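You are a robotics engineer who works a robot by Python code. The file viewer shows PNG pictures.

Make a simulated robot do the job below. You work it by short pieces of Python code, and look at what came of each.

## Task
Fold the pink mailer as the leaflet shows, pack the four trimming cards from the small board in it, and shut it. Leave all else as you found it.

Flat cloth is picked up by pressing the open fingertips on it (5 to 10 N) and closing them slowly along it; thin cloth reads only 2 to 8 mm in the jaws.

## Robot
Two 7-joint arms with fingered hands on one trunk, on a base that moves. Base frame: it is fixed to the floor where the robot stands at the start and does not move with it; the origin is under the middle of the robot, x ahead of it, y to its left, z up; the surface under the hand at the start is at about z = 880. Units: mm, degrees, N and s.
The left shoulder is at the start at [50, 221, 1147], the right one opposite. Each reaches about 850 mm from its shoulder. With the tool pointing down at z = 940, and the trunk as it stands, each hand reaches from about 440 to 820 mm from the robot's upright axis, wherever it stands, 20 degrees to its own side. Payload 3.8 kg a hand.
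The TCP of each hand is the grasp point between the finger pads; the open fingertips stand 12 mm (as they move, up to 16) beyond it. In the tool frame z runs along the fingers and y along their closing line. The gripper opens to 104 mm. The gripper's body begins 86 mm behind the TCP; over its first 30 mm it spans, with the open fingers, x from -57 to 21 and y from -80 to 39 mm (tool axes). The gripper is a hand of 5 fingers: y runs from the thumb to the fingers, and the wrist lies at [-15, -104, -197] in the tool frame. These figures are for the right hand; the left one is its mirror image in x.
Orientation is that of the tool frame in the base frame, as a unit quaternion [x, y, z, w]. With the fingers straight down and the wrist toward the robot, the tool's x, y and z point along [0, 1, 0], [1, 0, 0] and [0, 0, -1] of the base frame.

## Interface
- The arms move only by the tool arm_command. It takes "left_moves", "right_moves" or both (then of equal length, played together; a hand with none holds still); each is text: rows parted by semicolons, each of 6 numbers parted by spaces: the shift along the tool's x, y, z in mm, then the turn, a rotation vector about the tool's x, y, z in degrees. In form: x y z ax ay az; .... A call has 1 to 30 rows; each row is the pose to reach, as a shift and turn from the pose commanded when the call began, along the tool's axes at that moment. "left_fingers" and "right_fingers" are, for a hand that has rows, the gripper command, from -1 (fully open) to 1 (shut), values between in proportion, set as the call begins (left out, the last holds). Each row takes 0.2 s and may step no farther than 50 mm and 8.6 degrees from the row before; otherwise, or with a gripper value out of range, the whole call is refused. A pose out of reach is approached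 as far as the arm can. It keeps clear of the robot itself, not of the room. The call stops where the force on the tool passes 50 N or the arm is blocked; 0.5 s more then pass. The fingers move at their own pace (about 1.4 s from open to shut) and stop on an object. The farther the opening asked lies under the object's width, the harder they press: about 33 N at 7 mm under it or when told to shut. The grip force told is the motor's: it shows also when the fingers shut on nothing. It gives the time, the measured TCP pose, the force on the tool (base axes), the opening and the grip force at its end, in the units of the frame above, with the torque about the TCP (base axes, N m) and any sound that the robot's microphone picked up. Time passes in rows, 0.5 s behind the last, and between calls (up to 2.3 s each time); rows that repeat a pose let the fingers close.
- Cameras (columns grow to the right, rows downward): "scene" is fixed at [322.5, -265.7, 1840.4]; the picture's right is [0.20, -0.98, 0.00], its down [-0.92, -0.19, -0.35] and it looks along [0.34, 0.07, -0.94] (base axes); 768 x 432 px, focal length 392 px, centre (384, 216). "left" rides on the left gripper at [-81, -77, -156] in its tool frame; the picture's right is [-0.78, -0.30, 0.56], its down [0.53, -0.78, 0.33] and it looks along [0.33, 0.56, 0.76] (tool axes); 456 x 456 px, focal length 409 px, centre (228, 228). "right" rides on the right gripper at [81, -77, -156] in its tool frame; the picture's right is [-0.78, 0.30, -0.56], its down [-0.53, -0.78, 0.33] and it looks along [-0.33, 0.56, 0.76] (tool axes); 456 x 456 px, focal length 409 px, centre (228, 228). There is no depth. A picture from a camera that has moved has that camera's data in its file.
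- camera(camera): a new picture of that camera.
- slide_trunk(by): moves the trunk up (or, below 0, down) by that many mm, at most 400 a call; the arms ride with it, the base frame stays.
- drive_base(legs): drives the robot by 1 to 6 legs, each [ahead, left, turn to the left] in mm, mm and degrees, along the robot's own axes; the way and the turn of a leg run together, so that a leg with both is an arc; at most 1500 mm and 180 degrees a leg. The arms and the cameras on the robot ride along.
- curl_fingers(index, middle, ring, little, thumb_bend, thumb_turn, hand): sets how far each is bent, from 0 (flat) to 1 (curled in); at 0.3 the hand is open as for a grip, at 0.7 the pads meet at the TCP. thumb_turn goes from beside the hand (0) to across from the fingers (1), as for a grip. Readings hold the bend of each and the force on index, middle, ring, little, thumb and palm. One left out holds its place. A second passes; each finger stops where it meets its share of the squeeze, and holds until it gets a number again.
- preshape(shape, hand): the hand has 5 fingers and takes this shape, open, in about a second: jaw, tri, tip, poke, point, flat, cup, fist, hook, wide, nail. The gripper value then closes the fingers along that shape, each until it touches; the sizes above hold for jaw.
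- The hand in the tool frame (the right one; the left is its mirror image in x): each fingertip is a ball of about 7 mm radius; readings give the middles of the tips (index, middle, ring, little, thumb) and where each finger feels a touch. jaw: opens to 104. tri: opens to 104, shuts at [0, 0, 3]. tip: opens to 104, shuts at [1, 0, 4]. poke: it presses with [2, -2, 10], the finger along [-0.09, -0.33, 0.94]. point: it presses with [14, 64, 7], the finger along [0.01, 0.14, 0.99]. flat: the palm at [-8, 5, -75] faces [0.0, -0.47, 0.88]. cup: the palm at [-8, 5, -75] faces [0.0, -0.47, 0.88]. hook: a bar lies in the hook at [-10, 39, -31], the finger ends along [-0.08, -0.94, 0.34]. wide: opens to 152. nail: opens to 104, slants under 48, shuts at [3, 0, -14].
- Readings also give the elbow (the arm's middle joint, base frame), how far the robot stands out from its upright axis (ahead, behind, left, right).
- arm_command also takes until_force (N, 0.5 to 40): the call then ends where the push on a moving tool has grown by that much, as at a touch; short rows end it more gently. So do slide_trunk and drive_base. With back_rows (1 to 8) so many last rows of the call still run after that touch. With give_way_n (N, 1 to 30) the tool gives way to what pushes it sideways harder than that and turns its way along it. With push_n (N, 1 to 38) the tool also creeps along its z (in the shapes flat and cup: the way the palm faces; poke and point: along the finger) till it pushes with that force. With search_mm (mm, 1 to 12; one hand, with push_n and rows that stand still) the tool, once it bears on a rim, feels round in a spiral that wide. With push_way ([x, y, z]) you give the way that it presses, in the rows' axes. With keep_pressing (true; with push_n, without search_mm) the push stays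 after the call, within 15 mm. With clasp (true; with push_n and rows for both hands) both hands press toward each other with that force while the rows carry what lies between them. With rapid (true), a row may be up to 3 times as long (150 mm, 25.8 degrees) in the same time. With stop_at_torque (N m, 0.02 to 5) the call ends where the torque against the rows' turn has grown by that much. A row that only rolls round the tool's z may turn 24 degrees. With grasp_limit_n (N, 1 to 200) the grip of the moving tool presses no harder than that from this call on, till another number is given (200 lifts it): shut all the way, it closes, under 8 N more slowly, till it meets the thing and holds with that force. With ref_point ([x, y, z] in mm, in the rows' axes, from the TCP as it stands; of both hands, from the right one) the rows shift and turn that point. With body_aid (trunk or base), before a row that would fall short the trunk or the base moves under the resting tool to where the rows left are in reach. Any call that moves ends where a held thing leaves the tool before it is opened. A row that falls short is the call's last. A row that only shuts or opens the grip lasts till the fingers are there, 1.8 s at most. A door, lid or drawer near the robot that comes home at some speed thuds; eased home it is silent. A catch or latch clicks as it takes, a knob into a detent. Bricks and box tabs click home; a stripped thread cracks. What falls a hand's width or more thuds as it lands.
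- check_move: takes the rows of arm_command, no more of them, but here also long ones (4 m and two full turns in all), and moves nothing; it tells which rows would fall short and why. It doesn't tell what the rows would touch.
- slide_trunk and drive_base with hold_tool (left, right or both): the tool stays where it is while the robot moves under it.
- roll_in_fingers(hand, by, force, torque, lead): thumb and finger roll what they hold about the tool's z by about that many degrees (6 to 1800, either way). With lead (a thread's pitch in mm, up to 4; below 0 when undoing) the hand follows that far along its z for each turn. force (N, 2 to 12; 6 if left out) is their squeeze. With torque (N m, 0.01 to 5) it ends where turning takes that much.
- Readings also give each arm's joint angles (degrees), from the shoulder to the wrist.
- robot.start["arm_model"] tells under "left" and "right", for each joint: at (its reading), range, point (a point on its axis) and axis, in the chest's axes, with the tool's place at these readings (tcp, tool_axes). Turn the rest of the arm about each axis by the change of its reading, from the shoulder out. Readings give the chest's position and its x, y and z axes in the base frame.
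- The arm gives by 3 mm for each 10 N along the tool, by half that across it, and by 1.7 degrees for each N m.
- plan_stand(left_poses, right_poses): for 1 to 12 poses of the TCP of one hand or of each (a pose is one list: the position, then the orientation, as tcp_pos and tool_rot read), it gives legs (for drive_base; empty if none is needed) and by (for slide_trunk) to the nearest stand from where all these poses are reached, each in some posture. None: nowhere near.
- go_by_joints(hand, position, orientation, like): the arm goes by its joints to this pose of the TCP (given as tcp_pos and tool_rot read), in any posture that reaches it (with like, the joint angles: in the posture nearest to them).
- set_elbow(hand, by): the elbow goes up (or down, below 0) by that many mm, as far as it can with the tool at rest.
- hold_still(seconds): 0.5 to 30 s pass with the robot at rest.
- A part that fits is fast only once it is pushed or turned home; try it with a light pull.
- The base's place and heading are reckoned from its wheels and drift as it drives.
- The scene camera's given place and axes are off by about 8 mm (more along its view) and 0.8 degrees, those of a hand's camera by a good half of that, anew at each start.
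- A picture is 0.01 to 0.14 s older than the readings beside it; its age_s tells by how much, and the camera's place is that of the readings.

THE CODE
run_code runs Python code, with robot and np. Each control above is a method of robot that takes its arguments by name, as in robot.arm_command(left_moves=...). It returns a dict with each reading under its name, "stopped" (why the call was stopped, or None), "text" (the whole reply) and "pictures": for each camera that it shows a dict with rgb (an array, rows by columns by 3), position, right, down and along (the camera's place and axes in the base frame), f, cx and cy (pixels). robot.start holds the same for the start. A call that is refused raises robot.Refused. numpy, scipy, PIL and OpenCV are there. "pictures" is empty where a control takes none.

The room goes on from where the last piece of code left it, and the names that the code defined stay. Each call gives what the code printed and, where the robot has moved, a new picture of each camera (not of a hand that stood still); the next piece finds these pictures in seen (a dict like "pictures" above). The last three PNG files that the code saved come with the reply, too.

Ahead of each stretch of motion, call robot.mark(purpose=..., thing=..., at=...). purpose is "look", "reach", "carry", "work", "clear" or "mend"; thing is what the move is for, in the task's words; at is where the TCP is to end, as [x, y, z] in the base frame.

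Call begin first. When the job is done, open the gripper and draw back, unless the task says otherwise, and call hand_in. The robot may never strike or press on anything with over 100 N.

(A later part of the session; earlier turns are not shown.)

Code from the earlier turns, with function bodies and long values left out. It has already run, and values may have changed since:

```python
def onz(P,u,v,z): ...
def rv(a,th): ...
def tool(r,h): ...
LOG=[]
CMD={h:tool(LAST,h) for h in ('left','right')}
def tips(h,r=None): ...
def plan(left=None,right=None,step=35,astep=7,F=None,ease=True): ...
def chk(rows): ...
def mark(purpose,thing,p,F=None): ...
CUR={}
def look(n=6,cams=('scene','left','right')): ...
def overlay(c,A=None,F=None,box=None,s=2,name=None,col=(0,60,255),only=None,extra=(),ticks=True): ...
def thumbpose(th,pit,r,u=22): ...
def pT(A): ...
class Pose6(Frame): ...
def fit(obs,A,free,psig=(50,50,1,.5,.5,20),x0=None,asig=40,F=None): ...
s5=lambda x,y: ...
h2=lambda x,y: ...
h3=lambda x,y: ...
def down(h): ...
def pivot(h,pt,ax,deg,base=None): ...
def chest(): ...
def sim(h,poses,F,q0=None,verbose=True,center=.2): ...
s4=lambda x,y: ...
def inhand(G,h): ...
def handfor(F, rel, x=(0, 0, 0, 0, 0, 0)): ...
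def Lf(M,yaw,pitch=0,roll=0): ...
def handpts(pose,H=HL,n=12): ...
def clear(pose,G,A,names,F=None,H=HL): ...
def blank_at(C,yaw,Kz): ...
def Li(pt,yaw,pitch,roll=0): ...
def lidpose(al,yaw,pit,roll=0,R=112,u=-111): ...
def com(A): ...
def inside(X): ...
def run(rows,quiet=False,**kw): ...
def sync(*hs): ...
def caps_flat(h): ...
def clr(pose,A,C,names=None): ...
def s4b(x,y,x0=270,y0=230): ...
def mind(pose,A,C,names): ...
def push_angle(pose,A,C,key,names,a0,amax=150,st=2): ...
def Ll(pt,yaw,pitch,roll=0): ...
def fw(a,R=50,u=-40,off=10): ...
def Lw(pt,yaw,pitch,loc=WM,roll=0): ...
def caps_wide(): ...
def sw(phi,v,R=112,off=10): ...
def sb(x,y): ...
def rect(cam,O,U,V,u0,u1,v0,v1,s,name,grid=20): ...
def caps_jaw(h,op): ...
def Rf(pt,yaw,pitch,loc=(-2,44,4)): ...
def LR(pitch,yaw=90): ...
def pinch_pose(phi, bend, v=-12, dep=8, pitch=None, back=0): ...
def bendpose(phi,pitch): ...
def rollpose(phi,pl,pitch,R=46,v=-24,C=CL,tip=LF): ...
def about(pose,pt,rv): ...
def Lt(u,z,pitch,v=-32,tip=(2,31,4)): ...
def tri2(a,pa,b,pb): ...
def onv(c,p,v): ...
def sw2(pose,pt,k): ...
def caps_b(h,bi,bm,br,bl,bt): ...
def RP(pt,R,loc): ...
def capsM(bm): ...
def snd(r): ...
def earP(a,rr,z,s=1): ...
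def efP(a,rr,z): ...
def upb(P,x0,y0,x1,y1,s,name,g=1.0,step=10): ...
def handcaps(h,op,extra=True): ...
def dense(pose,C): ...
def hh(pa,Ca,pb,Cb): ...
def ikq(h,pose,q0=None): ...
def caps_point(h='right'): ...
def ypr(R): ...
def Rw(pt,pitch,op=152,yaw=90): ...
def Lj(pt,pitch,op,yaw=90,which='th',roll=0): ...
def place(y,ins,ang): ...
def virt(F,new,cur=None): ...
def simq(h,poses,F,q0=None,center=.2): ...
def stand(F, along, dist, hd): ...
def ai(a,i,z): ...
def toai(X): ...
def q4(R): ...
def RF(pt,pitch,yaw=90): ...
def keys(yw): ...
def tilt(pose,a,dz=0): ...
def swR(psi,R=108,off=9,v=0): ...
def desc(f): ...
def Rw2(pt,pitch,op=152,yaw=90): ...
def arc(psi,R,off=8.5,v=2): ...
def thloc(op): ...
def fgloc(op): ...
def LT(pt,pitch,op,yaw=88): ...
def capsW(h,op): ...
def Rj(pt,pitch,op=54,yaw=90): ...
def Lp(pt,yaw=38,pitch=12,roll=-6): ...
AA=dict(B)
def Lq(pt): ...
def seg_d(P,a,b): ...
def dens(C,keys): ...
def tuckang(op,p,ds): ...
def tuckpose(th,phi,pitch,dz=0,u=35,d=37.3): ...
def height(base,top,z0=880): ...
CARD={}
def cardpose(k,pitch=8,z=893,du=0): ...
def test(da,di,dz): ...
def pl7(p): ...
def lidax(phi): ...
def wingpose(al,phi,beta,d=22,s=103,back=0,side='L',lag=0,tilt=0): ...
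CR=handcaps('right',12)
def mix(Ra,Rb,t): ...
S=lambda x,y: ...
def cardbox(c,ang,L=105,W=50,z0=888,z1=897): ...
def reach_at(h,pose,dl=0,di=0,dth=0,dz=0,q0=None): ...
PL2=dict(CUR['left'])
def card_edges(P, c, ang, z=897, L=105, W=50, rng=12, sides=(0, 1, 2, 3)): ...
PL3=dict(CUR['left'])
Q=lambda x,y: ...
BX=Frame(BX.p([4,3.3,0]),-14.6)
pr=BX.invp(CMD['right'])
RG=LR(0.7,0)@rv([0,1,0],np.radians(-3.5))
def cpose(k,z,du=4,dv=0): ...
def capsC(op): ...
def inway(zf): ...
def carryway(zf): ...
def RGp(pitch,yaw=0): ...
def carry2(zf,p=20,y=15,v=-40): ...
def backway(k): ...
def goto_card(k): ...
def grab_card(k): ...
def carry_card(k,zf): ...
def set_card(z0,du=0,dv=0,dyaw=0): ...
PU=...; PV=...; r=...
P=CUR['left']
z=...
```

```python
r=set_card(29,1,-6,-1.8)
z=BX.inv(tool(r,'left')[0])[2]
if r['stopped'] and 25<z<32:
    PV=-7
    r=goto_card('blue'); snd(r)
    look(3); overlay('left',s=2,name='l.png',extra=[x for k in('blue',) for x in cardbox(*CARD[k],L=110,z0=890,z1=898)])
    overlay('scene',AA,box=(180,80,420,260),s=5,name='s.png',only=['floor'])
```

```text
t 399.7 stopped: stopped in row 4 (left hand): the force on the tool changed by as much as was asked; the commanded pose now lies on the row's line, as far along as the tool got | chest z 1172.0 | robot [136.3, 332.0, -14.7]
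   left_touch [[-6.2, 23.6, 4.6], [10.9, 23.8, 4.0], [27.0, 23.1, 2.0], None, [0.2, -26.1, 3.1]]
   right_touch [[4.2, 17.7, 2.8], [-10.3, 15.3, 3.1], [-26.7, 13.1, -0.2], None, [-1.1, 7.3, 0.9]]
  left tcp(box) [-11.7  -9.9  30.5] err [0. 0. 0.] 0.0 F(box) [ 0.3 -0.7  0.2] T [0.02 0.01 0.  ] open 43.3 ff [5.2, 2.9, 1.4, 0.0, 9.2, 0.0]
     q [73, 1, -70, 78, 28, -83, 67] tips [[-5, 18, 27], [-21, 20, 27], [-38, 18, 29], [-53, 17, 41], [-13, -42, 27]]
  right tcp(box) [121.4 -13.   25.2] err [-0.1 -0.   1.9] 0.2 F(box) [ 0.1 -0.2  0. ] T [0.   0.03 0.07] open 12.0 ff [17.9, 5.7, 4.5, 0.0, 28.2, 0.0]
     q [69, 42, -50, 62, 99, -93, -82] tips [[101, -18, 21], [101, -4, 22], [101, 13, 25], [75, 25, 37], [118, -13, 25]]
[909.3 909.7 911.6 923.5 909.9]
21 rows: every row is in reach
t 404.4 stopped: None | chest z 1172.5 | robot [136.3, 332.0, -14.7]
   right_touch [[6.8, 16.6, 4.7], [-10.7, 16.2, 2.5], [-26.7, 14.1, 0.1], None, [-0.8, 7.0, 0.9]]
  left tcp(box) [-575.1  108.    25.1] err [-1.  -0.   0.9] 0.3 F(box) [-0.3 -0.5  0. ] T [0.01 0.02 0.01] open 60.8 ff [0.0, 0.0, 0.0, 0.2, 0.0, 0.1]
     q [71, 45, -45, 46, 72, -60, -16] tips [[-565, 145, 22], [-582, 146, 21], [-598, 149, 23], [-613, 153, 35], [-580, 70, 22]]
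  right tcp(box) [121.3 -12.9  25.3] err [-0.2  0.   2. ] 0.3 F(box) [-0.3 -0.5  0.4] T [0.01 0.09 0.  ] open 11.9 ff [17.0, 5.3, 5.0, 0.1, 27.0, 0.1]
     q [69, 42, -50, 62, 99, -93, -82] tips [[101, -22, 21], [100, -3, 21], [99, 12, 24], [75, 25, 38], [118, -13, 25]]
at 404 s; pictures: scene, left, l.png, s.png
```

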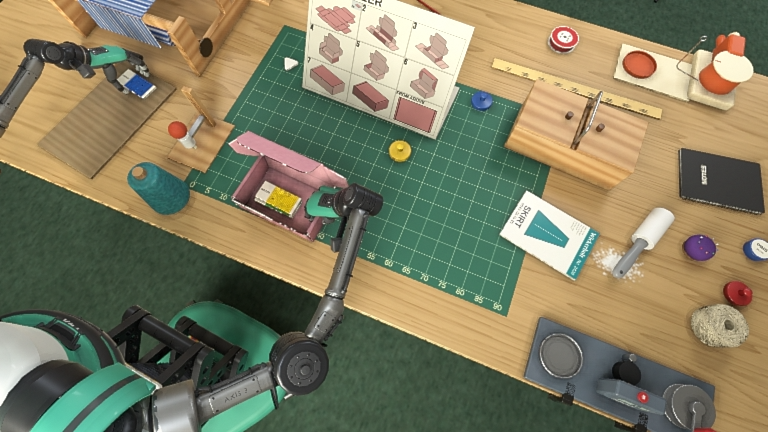

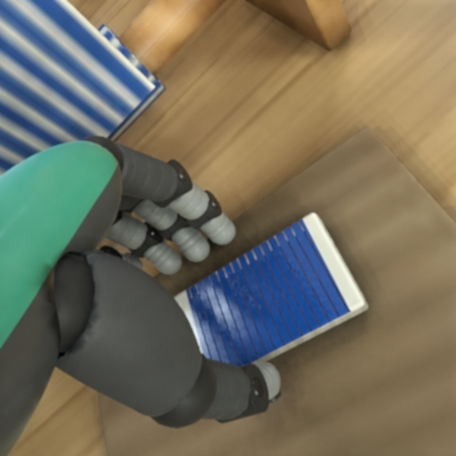

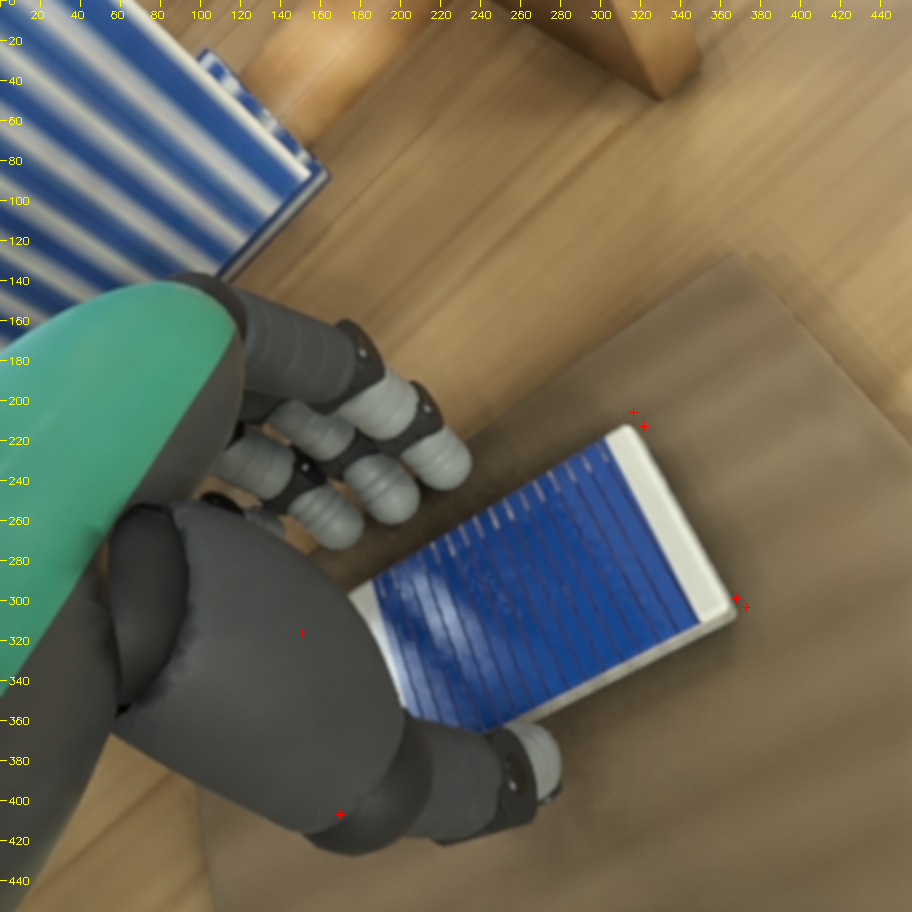

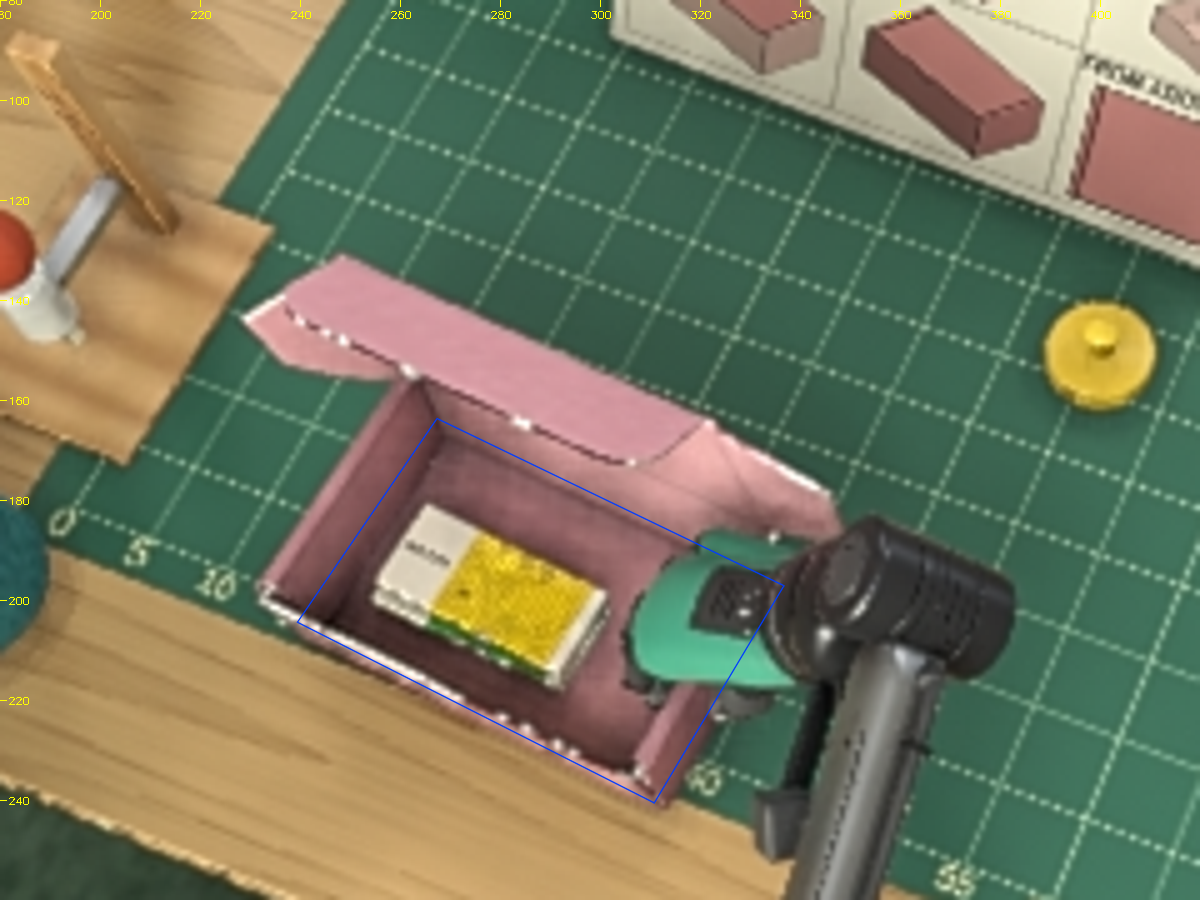

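```python
r=grab_card('blue')
if 41<r['left_opening']<48 and r['left_finger forces'][0]>2 and r['left_finger forces'][1]>1:
    PU,PV=-13,-6
    r=carry_card('blue',46); snd(r); print(BX.inv(np.array(r['left_elbow'])).round())
    look(3,('left',)); overlay('left',box=(220,180,400,380),s=5,name='l.png')
```

```text
True [898.2 897.4 899.9 911.5 898.3] [None, [15.8, 36.0, 11.8], None, None, None]
t 407.9 stopped: None | chest z 1172.5 | robot [136.3, 332.0, -14.7]
   left_mean force [-0.16, 0.37, 2.53]
   left_touch [[-5.7, 23.2, 3.5], [13.4, 24.8, 8.3], [26.8, 21.4, 2.1], None, [0.0, -27.2, 2.9]]
   right_mean force [0.58, 0.33, -0.2]
   right_touch [[4.8, 17.0, 3.7], [-10.9, 15.9, 3.7], [-27.2, 13.9, 0.4], None, [-0.8, 7.5, 1.3]]
  left tcp(box) [-573.9  108.8   17.8] err [ 0.4 -0.1  1.7] 0.1 F(box) [-0.3  0.4  2.8] T [0.07 0.03 0.02] open 43.3 ff [5.3, 5.5, 1.4, 0.1, 9.6, 0.0]
     q [70, 44, -45, 46, 72, -59, -16] tips [[-565, 136, 15], [-581, 137, 14], [-598, 139, 17], [-614, 139, 27], [-577, 76, 14]]
  right tcp(box) [121.4 -13.3  25.3] err [-0.1 -0.3  2. ] 0.2 F(box) [-0.8  0.1 -0.8] T [-0.01  0.05  0.05] open 12.3 ff [16.0, 6.1, 4.7, 0.0, 26.8, 0.0]
     q [69, 42, -50, 62, 99, -93, -82] tips [[101, -21, 22], [100, -4, 22], [99, 12, 24], [75, 25, 37], [118, -14, 25]]
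[897.5 896.6 899.8 910.2 896.4] [[-5.7, 28.4, 3.8], [11.0, 27.5, 3.7], [27.1, 27.4, -0.5], [43.0, 25.0, -12.0], [-0.3, -32.6, 3.8]] 10.0
22 rows: every row is in reach
t 412.8 stopped: None | chest z 1171.8 | robot [136.3, 332.0, -14.7]
   left_touch [[-6.3, 23.9, 3.3], [10.2, 23.0, 4.3], [27.5, 23.0, 2.8], None, [0.3, -25.5, 3.1]]
   right_touch [[5.0, 17.5, 4.2], [-10.4, 16.5, 3.1], [-26.1, 13.8, 0.4], None, [-1.0, 6.7, 1.6]]
  left tcp(box) [-13.4  -7.3  47.5] err [-0.4 -1.3  1.5] 0.5 F(box) [-0.1  0.2 -1. ] T [ 0.03 -0.   -0.04] open 43.1 ff [5.1, 3.0, 1.0, 0.0, 9.0, 0.0]
     q [74, 0, -69, 77, 29, -85, 68] tips [[-7, 21, 44], [-23, 21, 44], [-40, 20, 47], [-57, 18, 57], [-13, -40, 43]]
  right tcp(box) [121.4 -13.   25.4] err [-0.1 -0.   2.1] 0.2 F(box) [-0.5 -0.1  0.2] T [0.02 0.06 0.08] open 12.3 ff [16.4, 5.9, 4.7, 0.0, 26.8, 0.1]
     q [69, 42, -50, 62, 99, -93, -82] tips [[101, -20, 22], [100, -4, 22], [101, 12, 25], [75, 25, 38], [118, -13, 25]]
[-335. -254.  182.]
at 413 s; pictures: scene, left, l.png
```

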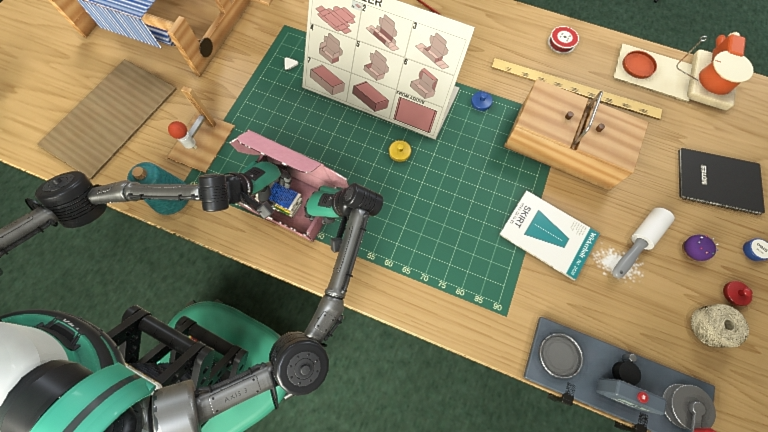

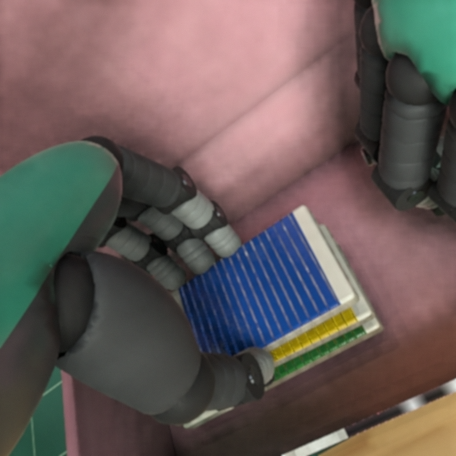

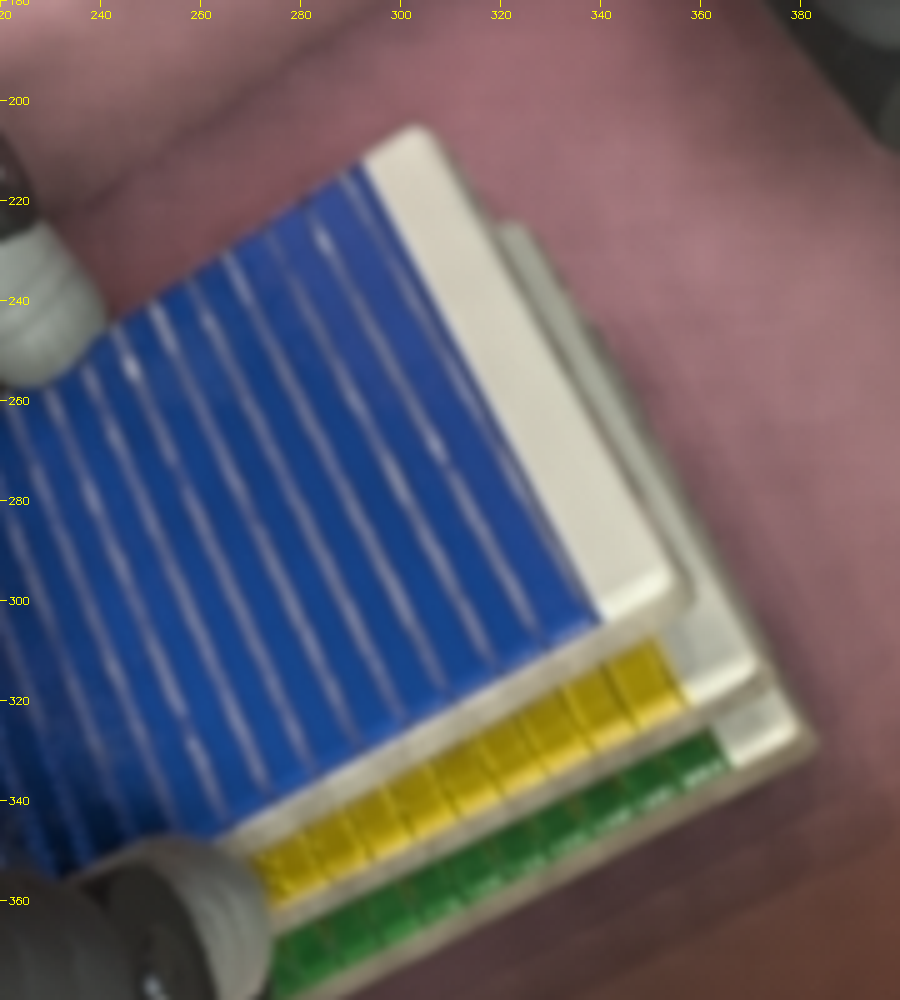

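```python
P=CUR['left']
o={}
for nm,px,z in [('y far',(323,224),26),('y near',(371.5,312),26),('y edge',(275,361),26),('b far',(304,205),44.5),('b near',(354.5,295),44.5),('b edge',(266,345),44.5),('g near',(380,325),18)]:
    o[nm]=BX.inv(onz(P,*px,882.8+z)); print(nm,o[nm].round(1))
dv=float(np.clip(o['y edge'][1]-o['b edge'][1],-3,3)); du=float(np.clip(o['y near'][0]-o['b near'][0],-3,3)); print(du,dv)
r=set_card(37,du,dv-1,-1)
```

```text
y far [37.4 14.8 26. ]
y near [ 37.  -33.7  26. ]
y edge [-11.6 -33.6  26. ]
b far [36.  17.9 44.5]
b near [ 36.5 -30.4  44.5]
b edge [ -5.8 -31.5  44.5]
g near [ 36.6 -37.9  18. ]
0.5318633060119708 -2.0428396019439283
t 414.2 stopped: stopped in row 5 (left hand): the force on the tool changed by as much as was asked; the commanded pose now lies on the row's line, as far along as the tool got | chest z 1171.7 | robot [136.3, 332.0, -14.7]
   left_touch [[-5.4, 23.8, 4.9], [10.8, 23.8, 2.3], [26.0, 22.1, 1.4], None, [0.0, -26.5, 3.2]]
   right_touch [[4.8, 16.5, 4.3], [-10.5, 14.8, 2.8], [-27.3, 13.5, -1.0], None, [-0.6, 7.3, 1.0]]
  left tcp(box) [-12.2  -9.4  40.1] err [0. 0. 0.] 0.0 F(box) [ 0.3 -0.3 -0.5] T [ 0.03 -0.    0.03] open 43.2 ff [5.0, 3.2, 1.3, 0.1, 9.6, 0.0]
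     q [73, 1, -70, 78, 28, -85, 68] tips [[-6, 18, 37], [-24, 19, 37], [-38, 19, 38], [-55, 16, 50], [-12, -42, 36]]
  right tcp(box) [121.4 -13.1  25.1] err [-0.1 -0.1  1.8] 0.2 F(box) [ 0.1 -0.4  0.8] T [-0.01  0.04  0.05] open 12.3 ff [16.0, 5.7, 5.0, 0.0, 26.7, 0.1]
     q [69, 42, -50, 62, 99, -93, -82] tips [[101, -20, 22], [100, -4, 22], [100, 13, 26], [75, 25, 37], [118, -13, 25]]
[919.5 919.5 920.3 932.4 918.7]
at 414 s; pictures: scene, left
```

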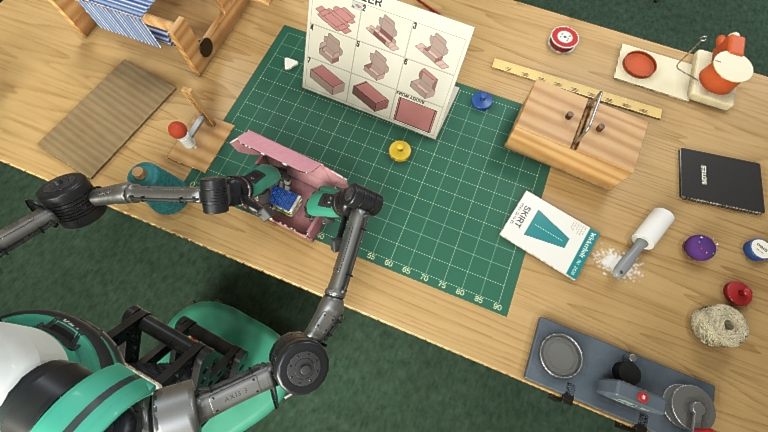

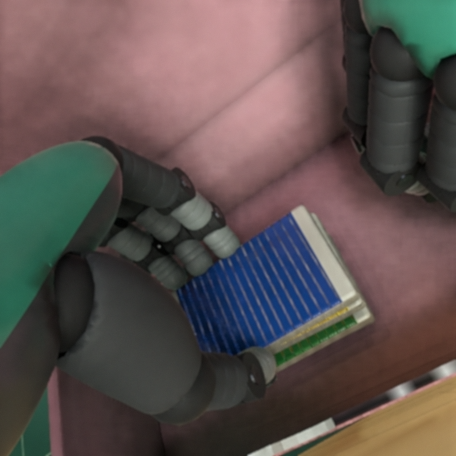

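```python
seenS=set()
for r in LOG:
    for h in('left','right'):
        s=r.get(h+'_shape')
        if s and (h,s) not in seenS: seenS.add((h,s)); print(h,s,r['time_s'],r[h+'_bend'],r[h+'_fingertips'])
cp,ch=chest(); print(BX.inv(cp).round())
LA=(np.array([-106,-32,47.]),LR(0,90))
print('L anchor'); sim('left',[(np.array([-16,-25,95.]),RG),(np.array([-80,-45,100.]),LR(0,60)),(np.array([-106,-34,85.]),LR(0,90)),LA],BX)
for beta in (36,25):
    print('R crease',beta)
    seq=[(np.array([122,-15,85.]),pr[1]),wingpose(4,84,beta,back=55,side='R')]+[wingpose(a,85,beta,d=23,s=100,side='R') for a in (4,40,70,100)]
    sim('right',seq,BX)
    print([hh(p,handcaps('right',3),LA,handcaps('left',10)) for p in seq[-2:]])
for a in (46,): print(mind(LA,AA,handcaps('left',34),['wingL','lid','tuck','front']))
```

```text
left jaw 1.8 [0.3, 0.3, 0.3, 0.3, 0.3, 0.97] [[-6.4, 58.2, 2.6], [11.3, 59.5, 4.1], [27.8, 59.7, 0.1], [43.2, 56.8, -19.2], [0.0, -58.7, 2.1]]
right jaw 1.8 [0.3, 0.3, 0.3, 0.3, 0.3, 0.97] [[5.8, 57.6, 2.9], [-10.2, 59.2, 4.0], [-28.4, 59.3, -0.3], [-42.7, 56.5, -19.2], [-0.4, -59.5, 3.0]]
left flat 2.7 [0.03, 0.04, 0.06, 0.08, 0.33, 0.06] [[-10.8, 91.3, -18.1], [9.6, 100.7, -14.6], [31.3, 90.8, -17.1], [53.6, 68.7, -29.8], [-47.3, 53.0, -44.2]]
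right fingers 29.5 [0.3, 0.3, 0.3, 0.3, 0.46, 0.92] [[5.8, 57.6, 2.9], [-12.2, 59.1, 4.2], [-28.4, 59.3, -0.3], [-42.7, 56.5, -19.2], [14.4, -48.7, 2.5]]
left fingers 44.2 [0.0, 0.0, 0.0, 0.02, 0.97, 0.0] [[-12.7, 95.6, -23.7], [10.6, 106.2, -19.2], [32.3, 98.5, -24.5], [53.7, 74.1, -33.0], [-39.6, 44.4, -52.8]]
left wide 115.0 [0.13, 0.14, 0.1, 0.0, 0.02, 0.92] [[-7.1, 82.2, -14.3], [11.0, 86.6, -12.8], [28.9, 86.4, -19.2], [47.7, 77.8, -37.1], [-5.1, -78.2, -8.8]]
right point 229.4 [0.25, 0.99, 0.96, 0.96, 0.91, 0.52] [[13.9, 66.3, -2.3], [-9.0, -7.4, -56.0], [-24.5, -10.2, -56.6], [-37.9, -9.8, -60.8], [16.2, 38.1, -25.0]]
right flat 247.8 [0.02, 0.06, 0.05, 0.14, 0.33, 0.11] [[11.8, 93.2, -19.5], [-10.5, 98.6, -12.3], [-32.5, 92.3, -18.2], [-53.8, 67.4, -28.9], [41.8, 56.5, -46.9]]
right wide 263.4 [0.14, 0.15, 0.12, 0.0, 0.0, 0.78] [[6.1, 81.8, -15.4], [-10.6, 84.8, -13.8], [-28.5, 83.8, -17.2], [-47.3, 76.8, -37.0], [11.4, -73.8, -8.2]]
left point 320.6 [0.27, 0.99, 0.98, 0.96, 1.0, 0.58] [[-13.5, 65.8, -0.7], [10.6, -7.2, -56.1], [24.2, -9.0, -60.4], [38.5, -9.9, -61.7], [-17.9, 32.6, -27.5]]
[-139. -564.  289.]
L anchor
  e0 m27 [85, 4, -75, 83, 40, -88, 74] reach 505 elbow [-349. -237.  230.]
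  e0 m48 [86, 25, -74, 91, 77, -64, 5] reach 477 elbow [-456. -251.  240.]
  e0 m42 [82, 21, -68, 75, 96, -73, -41] reach 527 elbow [-439. -249.  224.]
  e0 m44 [78, 21, -69, 74, 94, -71, -44] reach 531 elbow [-437. -253.  206.]
R crease 36
  e0 m20 [78, 45, -57, 64, 107, -95, -78] reach 557 elbow [ 272. -309.  229.]
  e0 m56 [53, 56, -22, 79, 101, -59, 20] reach 517 elbow [ 317. -381.  183.]
  e0 m60 [49, 50, -22, 82, 94, -55, 23] reach 508 elbow [ 300. -374.  160.]
  e0 m31 [34, 58, -21, 113, 35, -49, 99] reach 392 elbow [ 325. -426.  153.]
  e0 m25 [33, 30, -20, 119, -7, -84, 113] reach 366 elbow [ 221. -387.   66.]
  e0 m19 [37, -4, -17, 105, -53, -96, 114] reach 427 elbow [  53. -356.   46.]
[(155, 't', 'l'), (79, 'w', 'b1')]
R crease 25
  e0 m20 [78, 45, -57, 64, 107, -95, -78] reach 557 elbow [ 272. -309.  229.]
  e0 m53 [46, 47, -9, 74, 103, -62, 15] reach 532 elbow [ 294. -376.  147.]
  e0 m56 [43, 41, -9, 78, 96, -59, 19] reach 519 elbow [ 272. -370.  123.]
  e0 m31 [21, 44, -5, 113, 34, -43, 89] reach 392 elbow [ 282. -444.   86.]
  e0 m23 [21, 13, -8, 121, -20, -66, 105] reach 358 elbow [ 143. -427.   15.]
  e0 m19 [30, -4, -18, 107, -59, -86, 124] reach 419 elbow [  54. -383.   29.]
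[(154, 't', 'l'), (65, 'w', 'b1')]
(6.0, {'i': '24 front@1.5', 'm': '42 front@1.5', 'r': '53 wingL@3.0', 'l': '42 wingL@3.0', 't': '38 front@0.0', 'e': '41 wingL@1.0', 'p': '19 wingL@1.0', 'b1': '33 wingL@2.0', 'b2': '6 wingL@1.8', 'w': '17 wingL@0.0', 'cam': '110 wingL@0.9'})
at 414 s; pictures: none, as the robot has not moved
```

```python
way=[(np.array([-13,-10,66.]),RG),(np.array([-24,-32,96.]),mix(RG,LR(0,90),.1)),(np.array([-72,-52,104.]),LR(0,55)),(np.array([-106,-40,88.]),LR(0,90))]
rows=plan(left=way,step=35,astep=8); cur=CMD['left']; rows['left']=[(cur[0]+[0,0,1.],cur[1])]+rows['left']
for p in rows['left']:
    p=BX.invp(p); C=handcaps('left',60); print(p[0].round(),[(k,mind(p,AA,C,[k])[0]) for k in ['tuck','lid','wingL','back','front','topL']],hh(p,C,pr,CR))
if chk(rows):
    mark('reach','left wall of the pink mailer',[-106,-36,47])
    r=run(rows,left_fingers=1-2*58/104); snd(r)
    look(4); overlay('left',AA,s=2,name='l.png'); overlay('scene',AA,box=(180,80,420,260),s=5,name='s.png')
```

```text
[-12.  -9.  41.] [('tuck', 43.0), ('lid', 14.0), ('wingL', 36.0), ('back', 18.0), ('front', 9.0), ('topL', 37.0)] (61, 'i', 'l')
[-13. -10.  57.] [('tuck', 38.0), ('lid', 13.0), ('wingL', 35.0), ('back', 22.0), ('front', 11.0), ('topL', 39.0)] (61, 'i', 'l')
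[-18. -21.  86.] [('tuck', 25.0), ('lid', 19.0), ('wingL', 37.0), ('back', 44.0), ('front', 16.0), ('topL', 46.0)] (68, 'i', 'l')
[-27. -34.  97.] [('tuck', 23.0), ('lid', 25.0), ('wingL', 40.0), ('back', 60.0), ('front', 23.0), ('topL', 51.0)] (78, 'i', 'l')
[-36. -38.  99.] [('tuck', 21.0), ('lid', 26.0), ('wingL', 40.0), ('back', 64.0), ('front', 26.0), ('topL', 51.0)] (83, 'i', 'l')
[-44. -42. 101.] [('tuck', 19.0), ('lid', 27.0), ('wingL', 42.0), ('back', 68.0), ('front', 28.0), ('topL', 46.0)] (87, 'i', 'l')
[-52. -45. 103.] [('tuck', 18.0), ('lid', 28.0), ('wingL', 45.0), ('back', 71.0), ('front', 30.0), ('topL', 38.0)] (91, 'i', 'r')
[-59. -48. 103.] [('tuck', 17.0), ('lid', 31.0), ('wingL', 45.0), ('back', 75.0), ('front', 31.0), ('topL', 33.0)] (95, 'i', 'm')
[-66. -50. 104.] [('tuck', 17.0), ('lid', 34.0), ('wingL', 45.0), ('back', 77.0), ('front', 31.0), ('topL', 29.0)] (98, 'i', 'm')
[-73. -52. 104.] [('tuck', 17.0), ('lid', 38.0), ('wingL', 45.0), ('back', 79.0), ('front', 31.0), ('topL', 28.0)] (102, 'i', 'i')
[-80. -52. 103.] [('tuck', 17.0), ('lid', 42.0), ('wingL', 44.0), ('back', 79.0), ('front', 31.0), ('topL', 26.0)] (106, 'i', 'i')
[-88. -51. 100.] [('tuck', 17.0), ('lid', 45.0), ('wingL', 40.0), ('back', 78.0), ('front', 32.0), ('topL', 26.0)] (111, 'i', 'i')
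[-95. -47.  96.] [('tuck', 16.0), ('lid', 47.0), ('wingL', 34.0), ('back', 76.0), ('front', 32.0), ('topL', 28.0)] (116, 'i', 'i')
[-102.  -42.   91.] [('tuck', 17.0), ('lid', 44.0), ('wingL', 28.0), ('back', 73.0), ('front', 28.0), ('topL', 31.0)] (120, 'r', 'l')
[-106.  -40.   88.] [('tuck', 17.0), ('lid', 43.0), ('wingL', 25.0), ('back', 72.0), ('front', 26.0), ('topL', 30.0)] (121, 'r', 'l')
15 rows: every row is in reach
t 417.6 stopped: None | chest z 1171.6 | robot [136.3, 332.0, -14.7]
   right_touch [[4.9, 16.7, 3.7], [-10.8, 15.7, 2.8], [-27.8, 14.7, -1.1], None, [-1.1, 7.0, 0.9]]
  left tcp(box) [-105.9  -40.2   87.2] err [ 0.1 -0.2 -0.8] 0.3 F(box) [ 0.5 -1.3  0.3] T [0.01 0.   0.01] open 57.9 ff [0.0, 0.0, 0.0, 0.0, 0.0, 0.0]
     q [74, 18, -55, 78, 85, -81, -40] tips [[-70, -46, 84], [-69, -29, 83], [-69, -12, 87], [-67, 2, 99], [-143, -40, 85]]
  right tcp(box) [121.4 -13.   25.1] err [-0.1 -0.   1.8] 0.1 F(box) [0.2 0.1 0.6] T [-0.    0.01  0.04] open 12.3 ff [16.2, 5.7, 4.5, 0.0, 26.5, 0.0]
     q [69, 42, -50, 62, 99, -93, -82] tips [[101, -20, 22], [100, -4, 22], [100, 13, 26], [75, 25, 37], [118, -13, 25]]
at 418 s; pictures: scene, left, l.png, s.png
```

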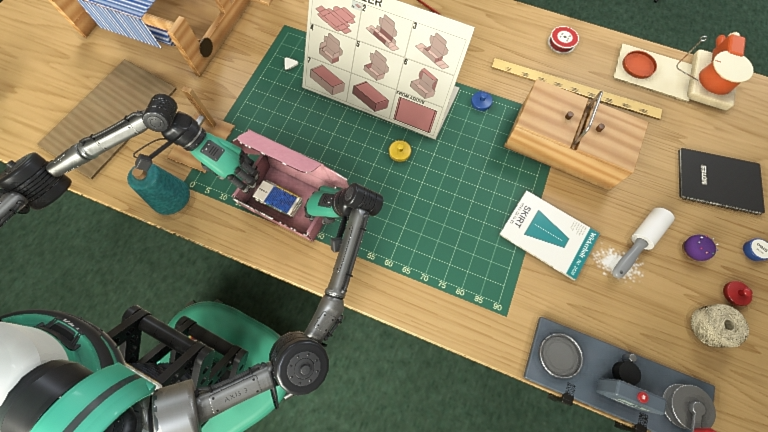

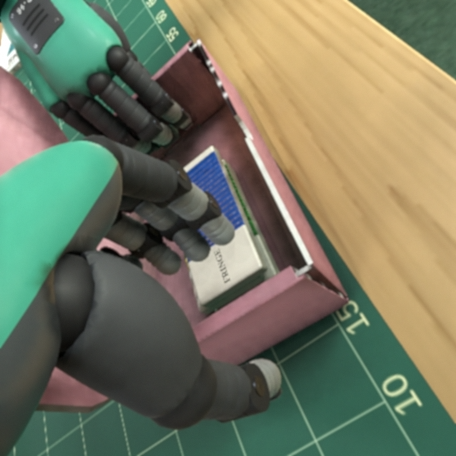

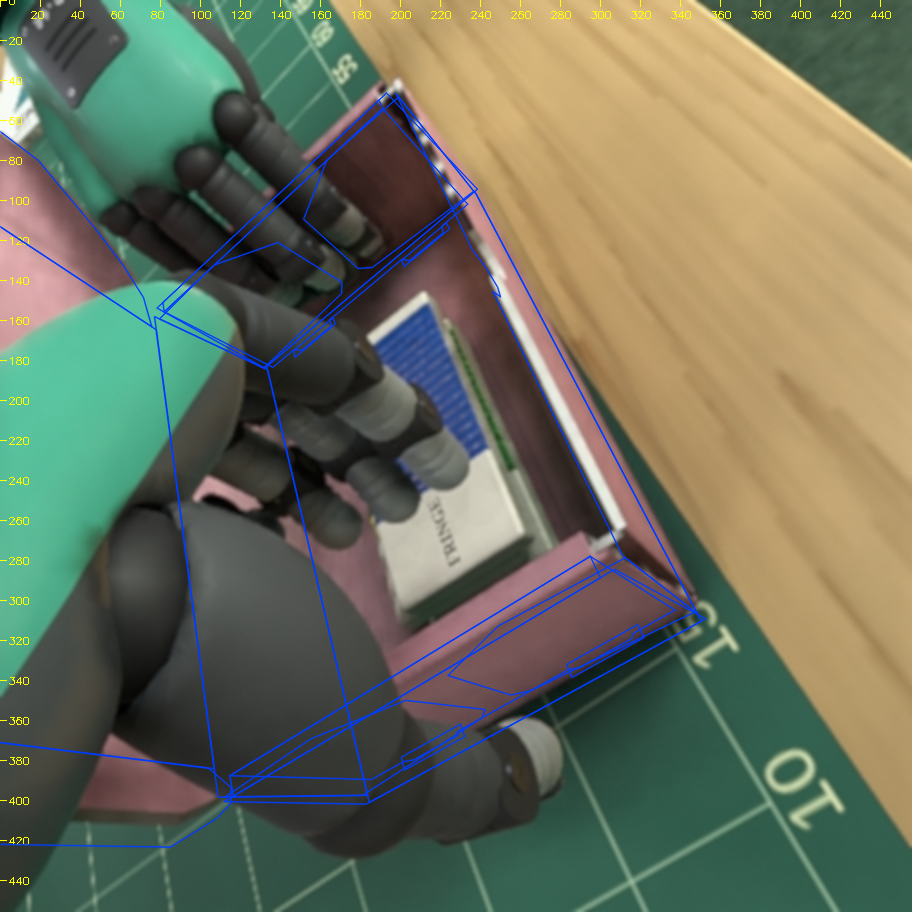

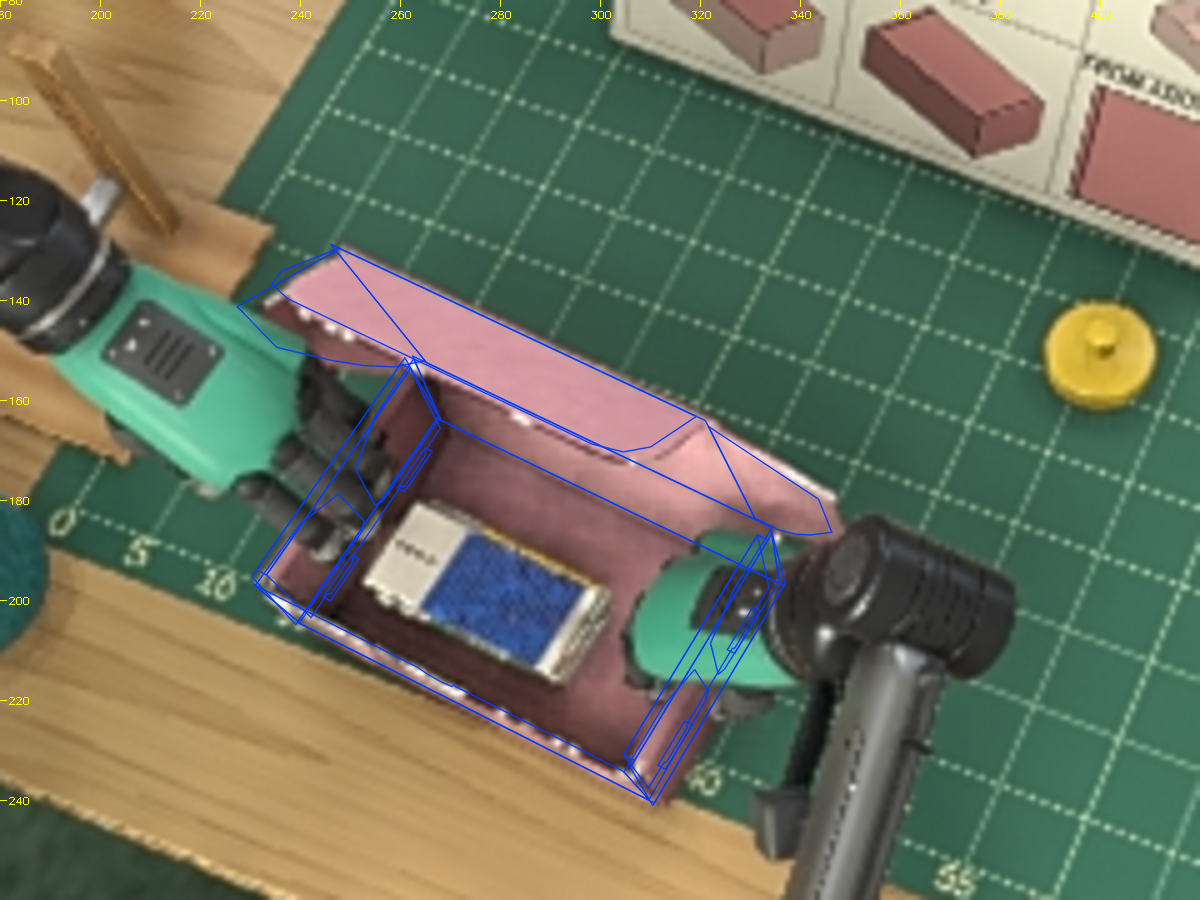

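```python
look(6)
overlay('left',None,box=(160,20,380,360),s=4,name='l.png')
overlay('right',None,box=(100,0,456,260),s=4,name='r.png')
```

```text
at 418 s; pictures: l.png, r.png
```

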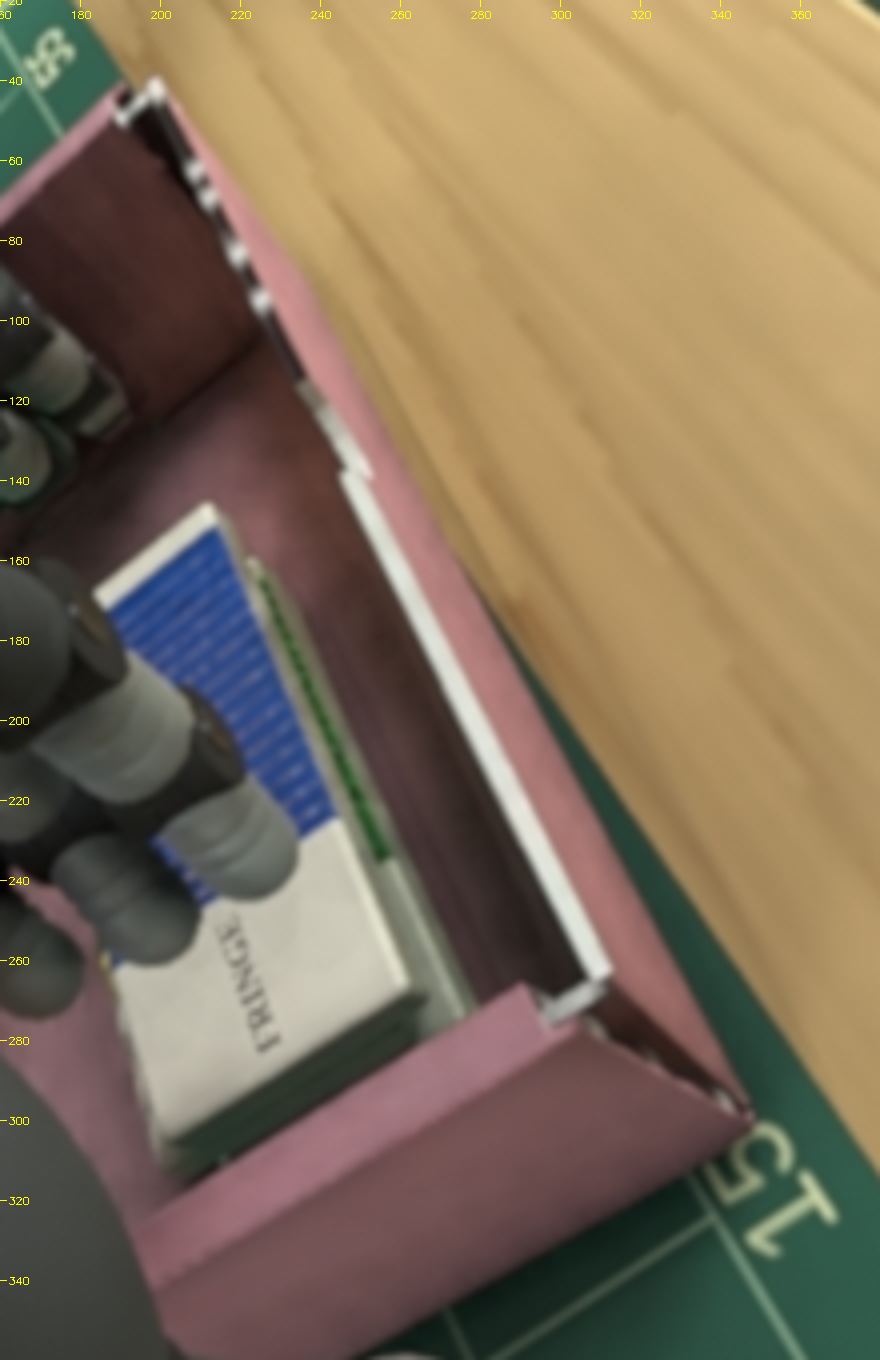

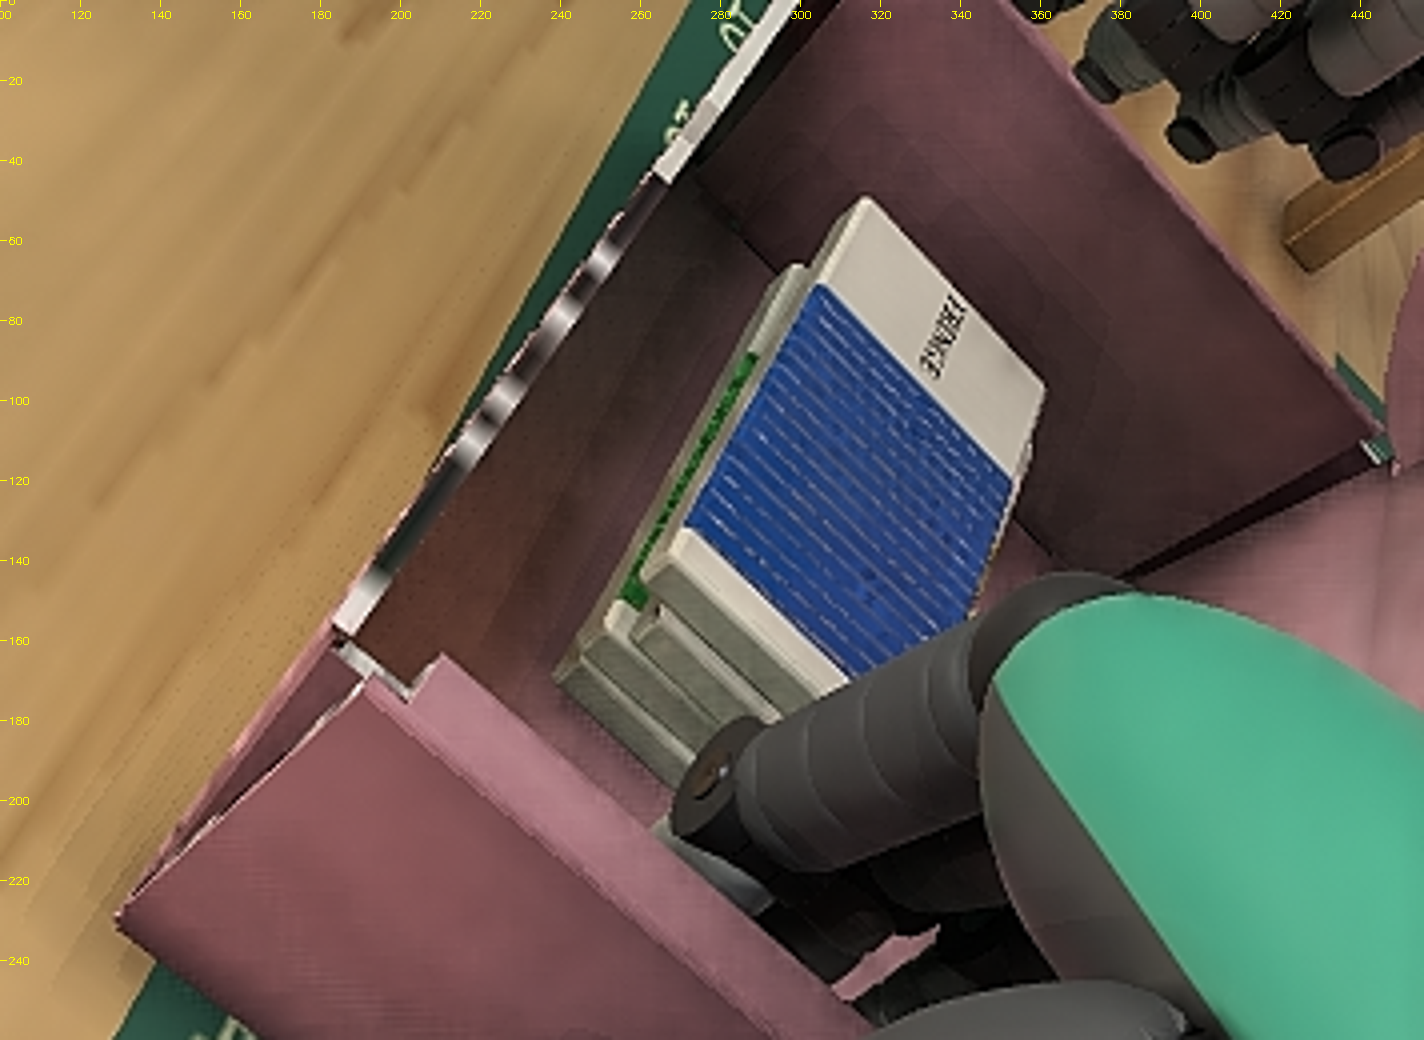

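```python
Lq=lambda x,y:(160+x/4,20+y/4)
obs=[('right',Q(116,920),'sideR',(108,-67,-3)),('right',Q(365,686),'sideR',(172,-67,-3)),('right',Q(344,628),'front',(105.5,-130,-1.5)),
('right',Q(745,240),'floor',(-100.75,-67,0),(-100.75,67,0)),('right',Q(1045,550),'floor',(-100.75,-67,0),(-100.75,67,0)),('right',Q(694,175),'floor',(-100.75,-67,0)),
('right',Q(1394,466),'lid',(-97,130.5,0)),('right',Q(785,3),'front',(-105.5,-130,-1.5),(105.5,-130,-1.5)),('right',Q(262,1032),'sideR',(108,-67,-3),(108,67,-3)),
('left',Lq(756,1120),'sideL',(-108,-67,-3)),('left',Lq(578,1025),'sideL',(-172,-67,-3)),('left',Lq(601,974),'front',(-105.5,-130,-1.5)),('left',Lq(157,86),'front',(105.5,-130,-1.5)),('left',Lq(340,1345),'sideL',(-108,-67,-3),(-108,67,-3)),('left',Lq(262,338),'floor',(100.75,-67,0)),('left',Lq(165,418),'floor',(100.75,-67,0),(100.75,67,0))]
G,B=fit(obs,AA,['front','back'],psig=(10,10,2,.5,.5,3),asig=3)
overlay('left',B,G,s=2,name='l.png'); overlay('right',B,G,s=2,name='r.png')
```

```text
pose [ 4.8 -0.4  3.4  0.3 -0.3  0.5] {'front': '86.6±0.5', 'back': '86.5±1.1'} res [-2.6  4.3  0.7  1.8 -0.2 -0.7  0.1  1.2 -7.1 -4.4  1.2 -0.7 -1.2 -4.1  0.4  4.3 -0.4  2.8 -0.7  1.2 -4.5 -1.7  5.   8.3 -7.9 -0.4]
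at 418 s; pictures: l.png, r.png
```

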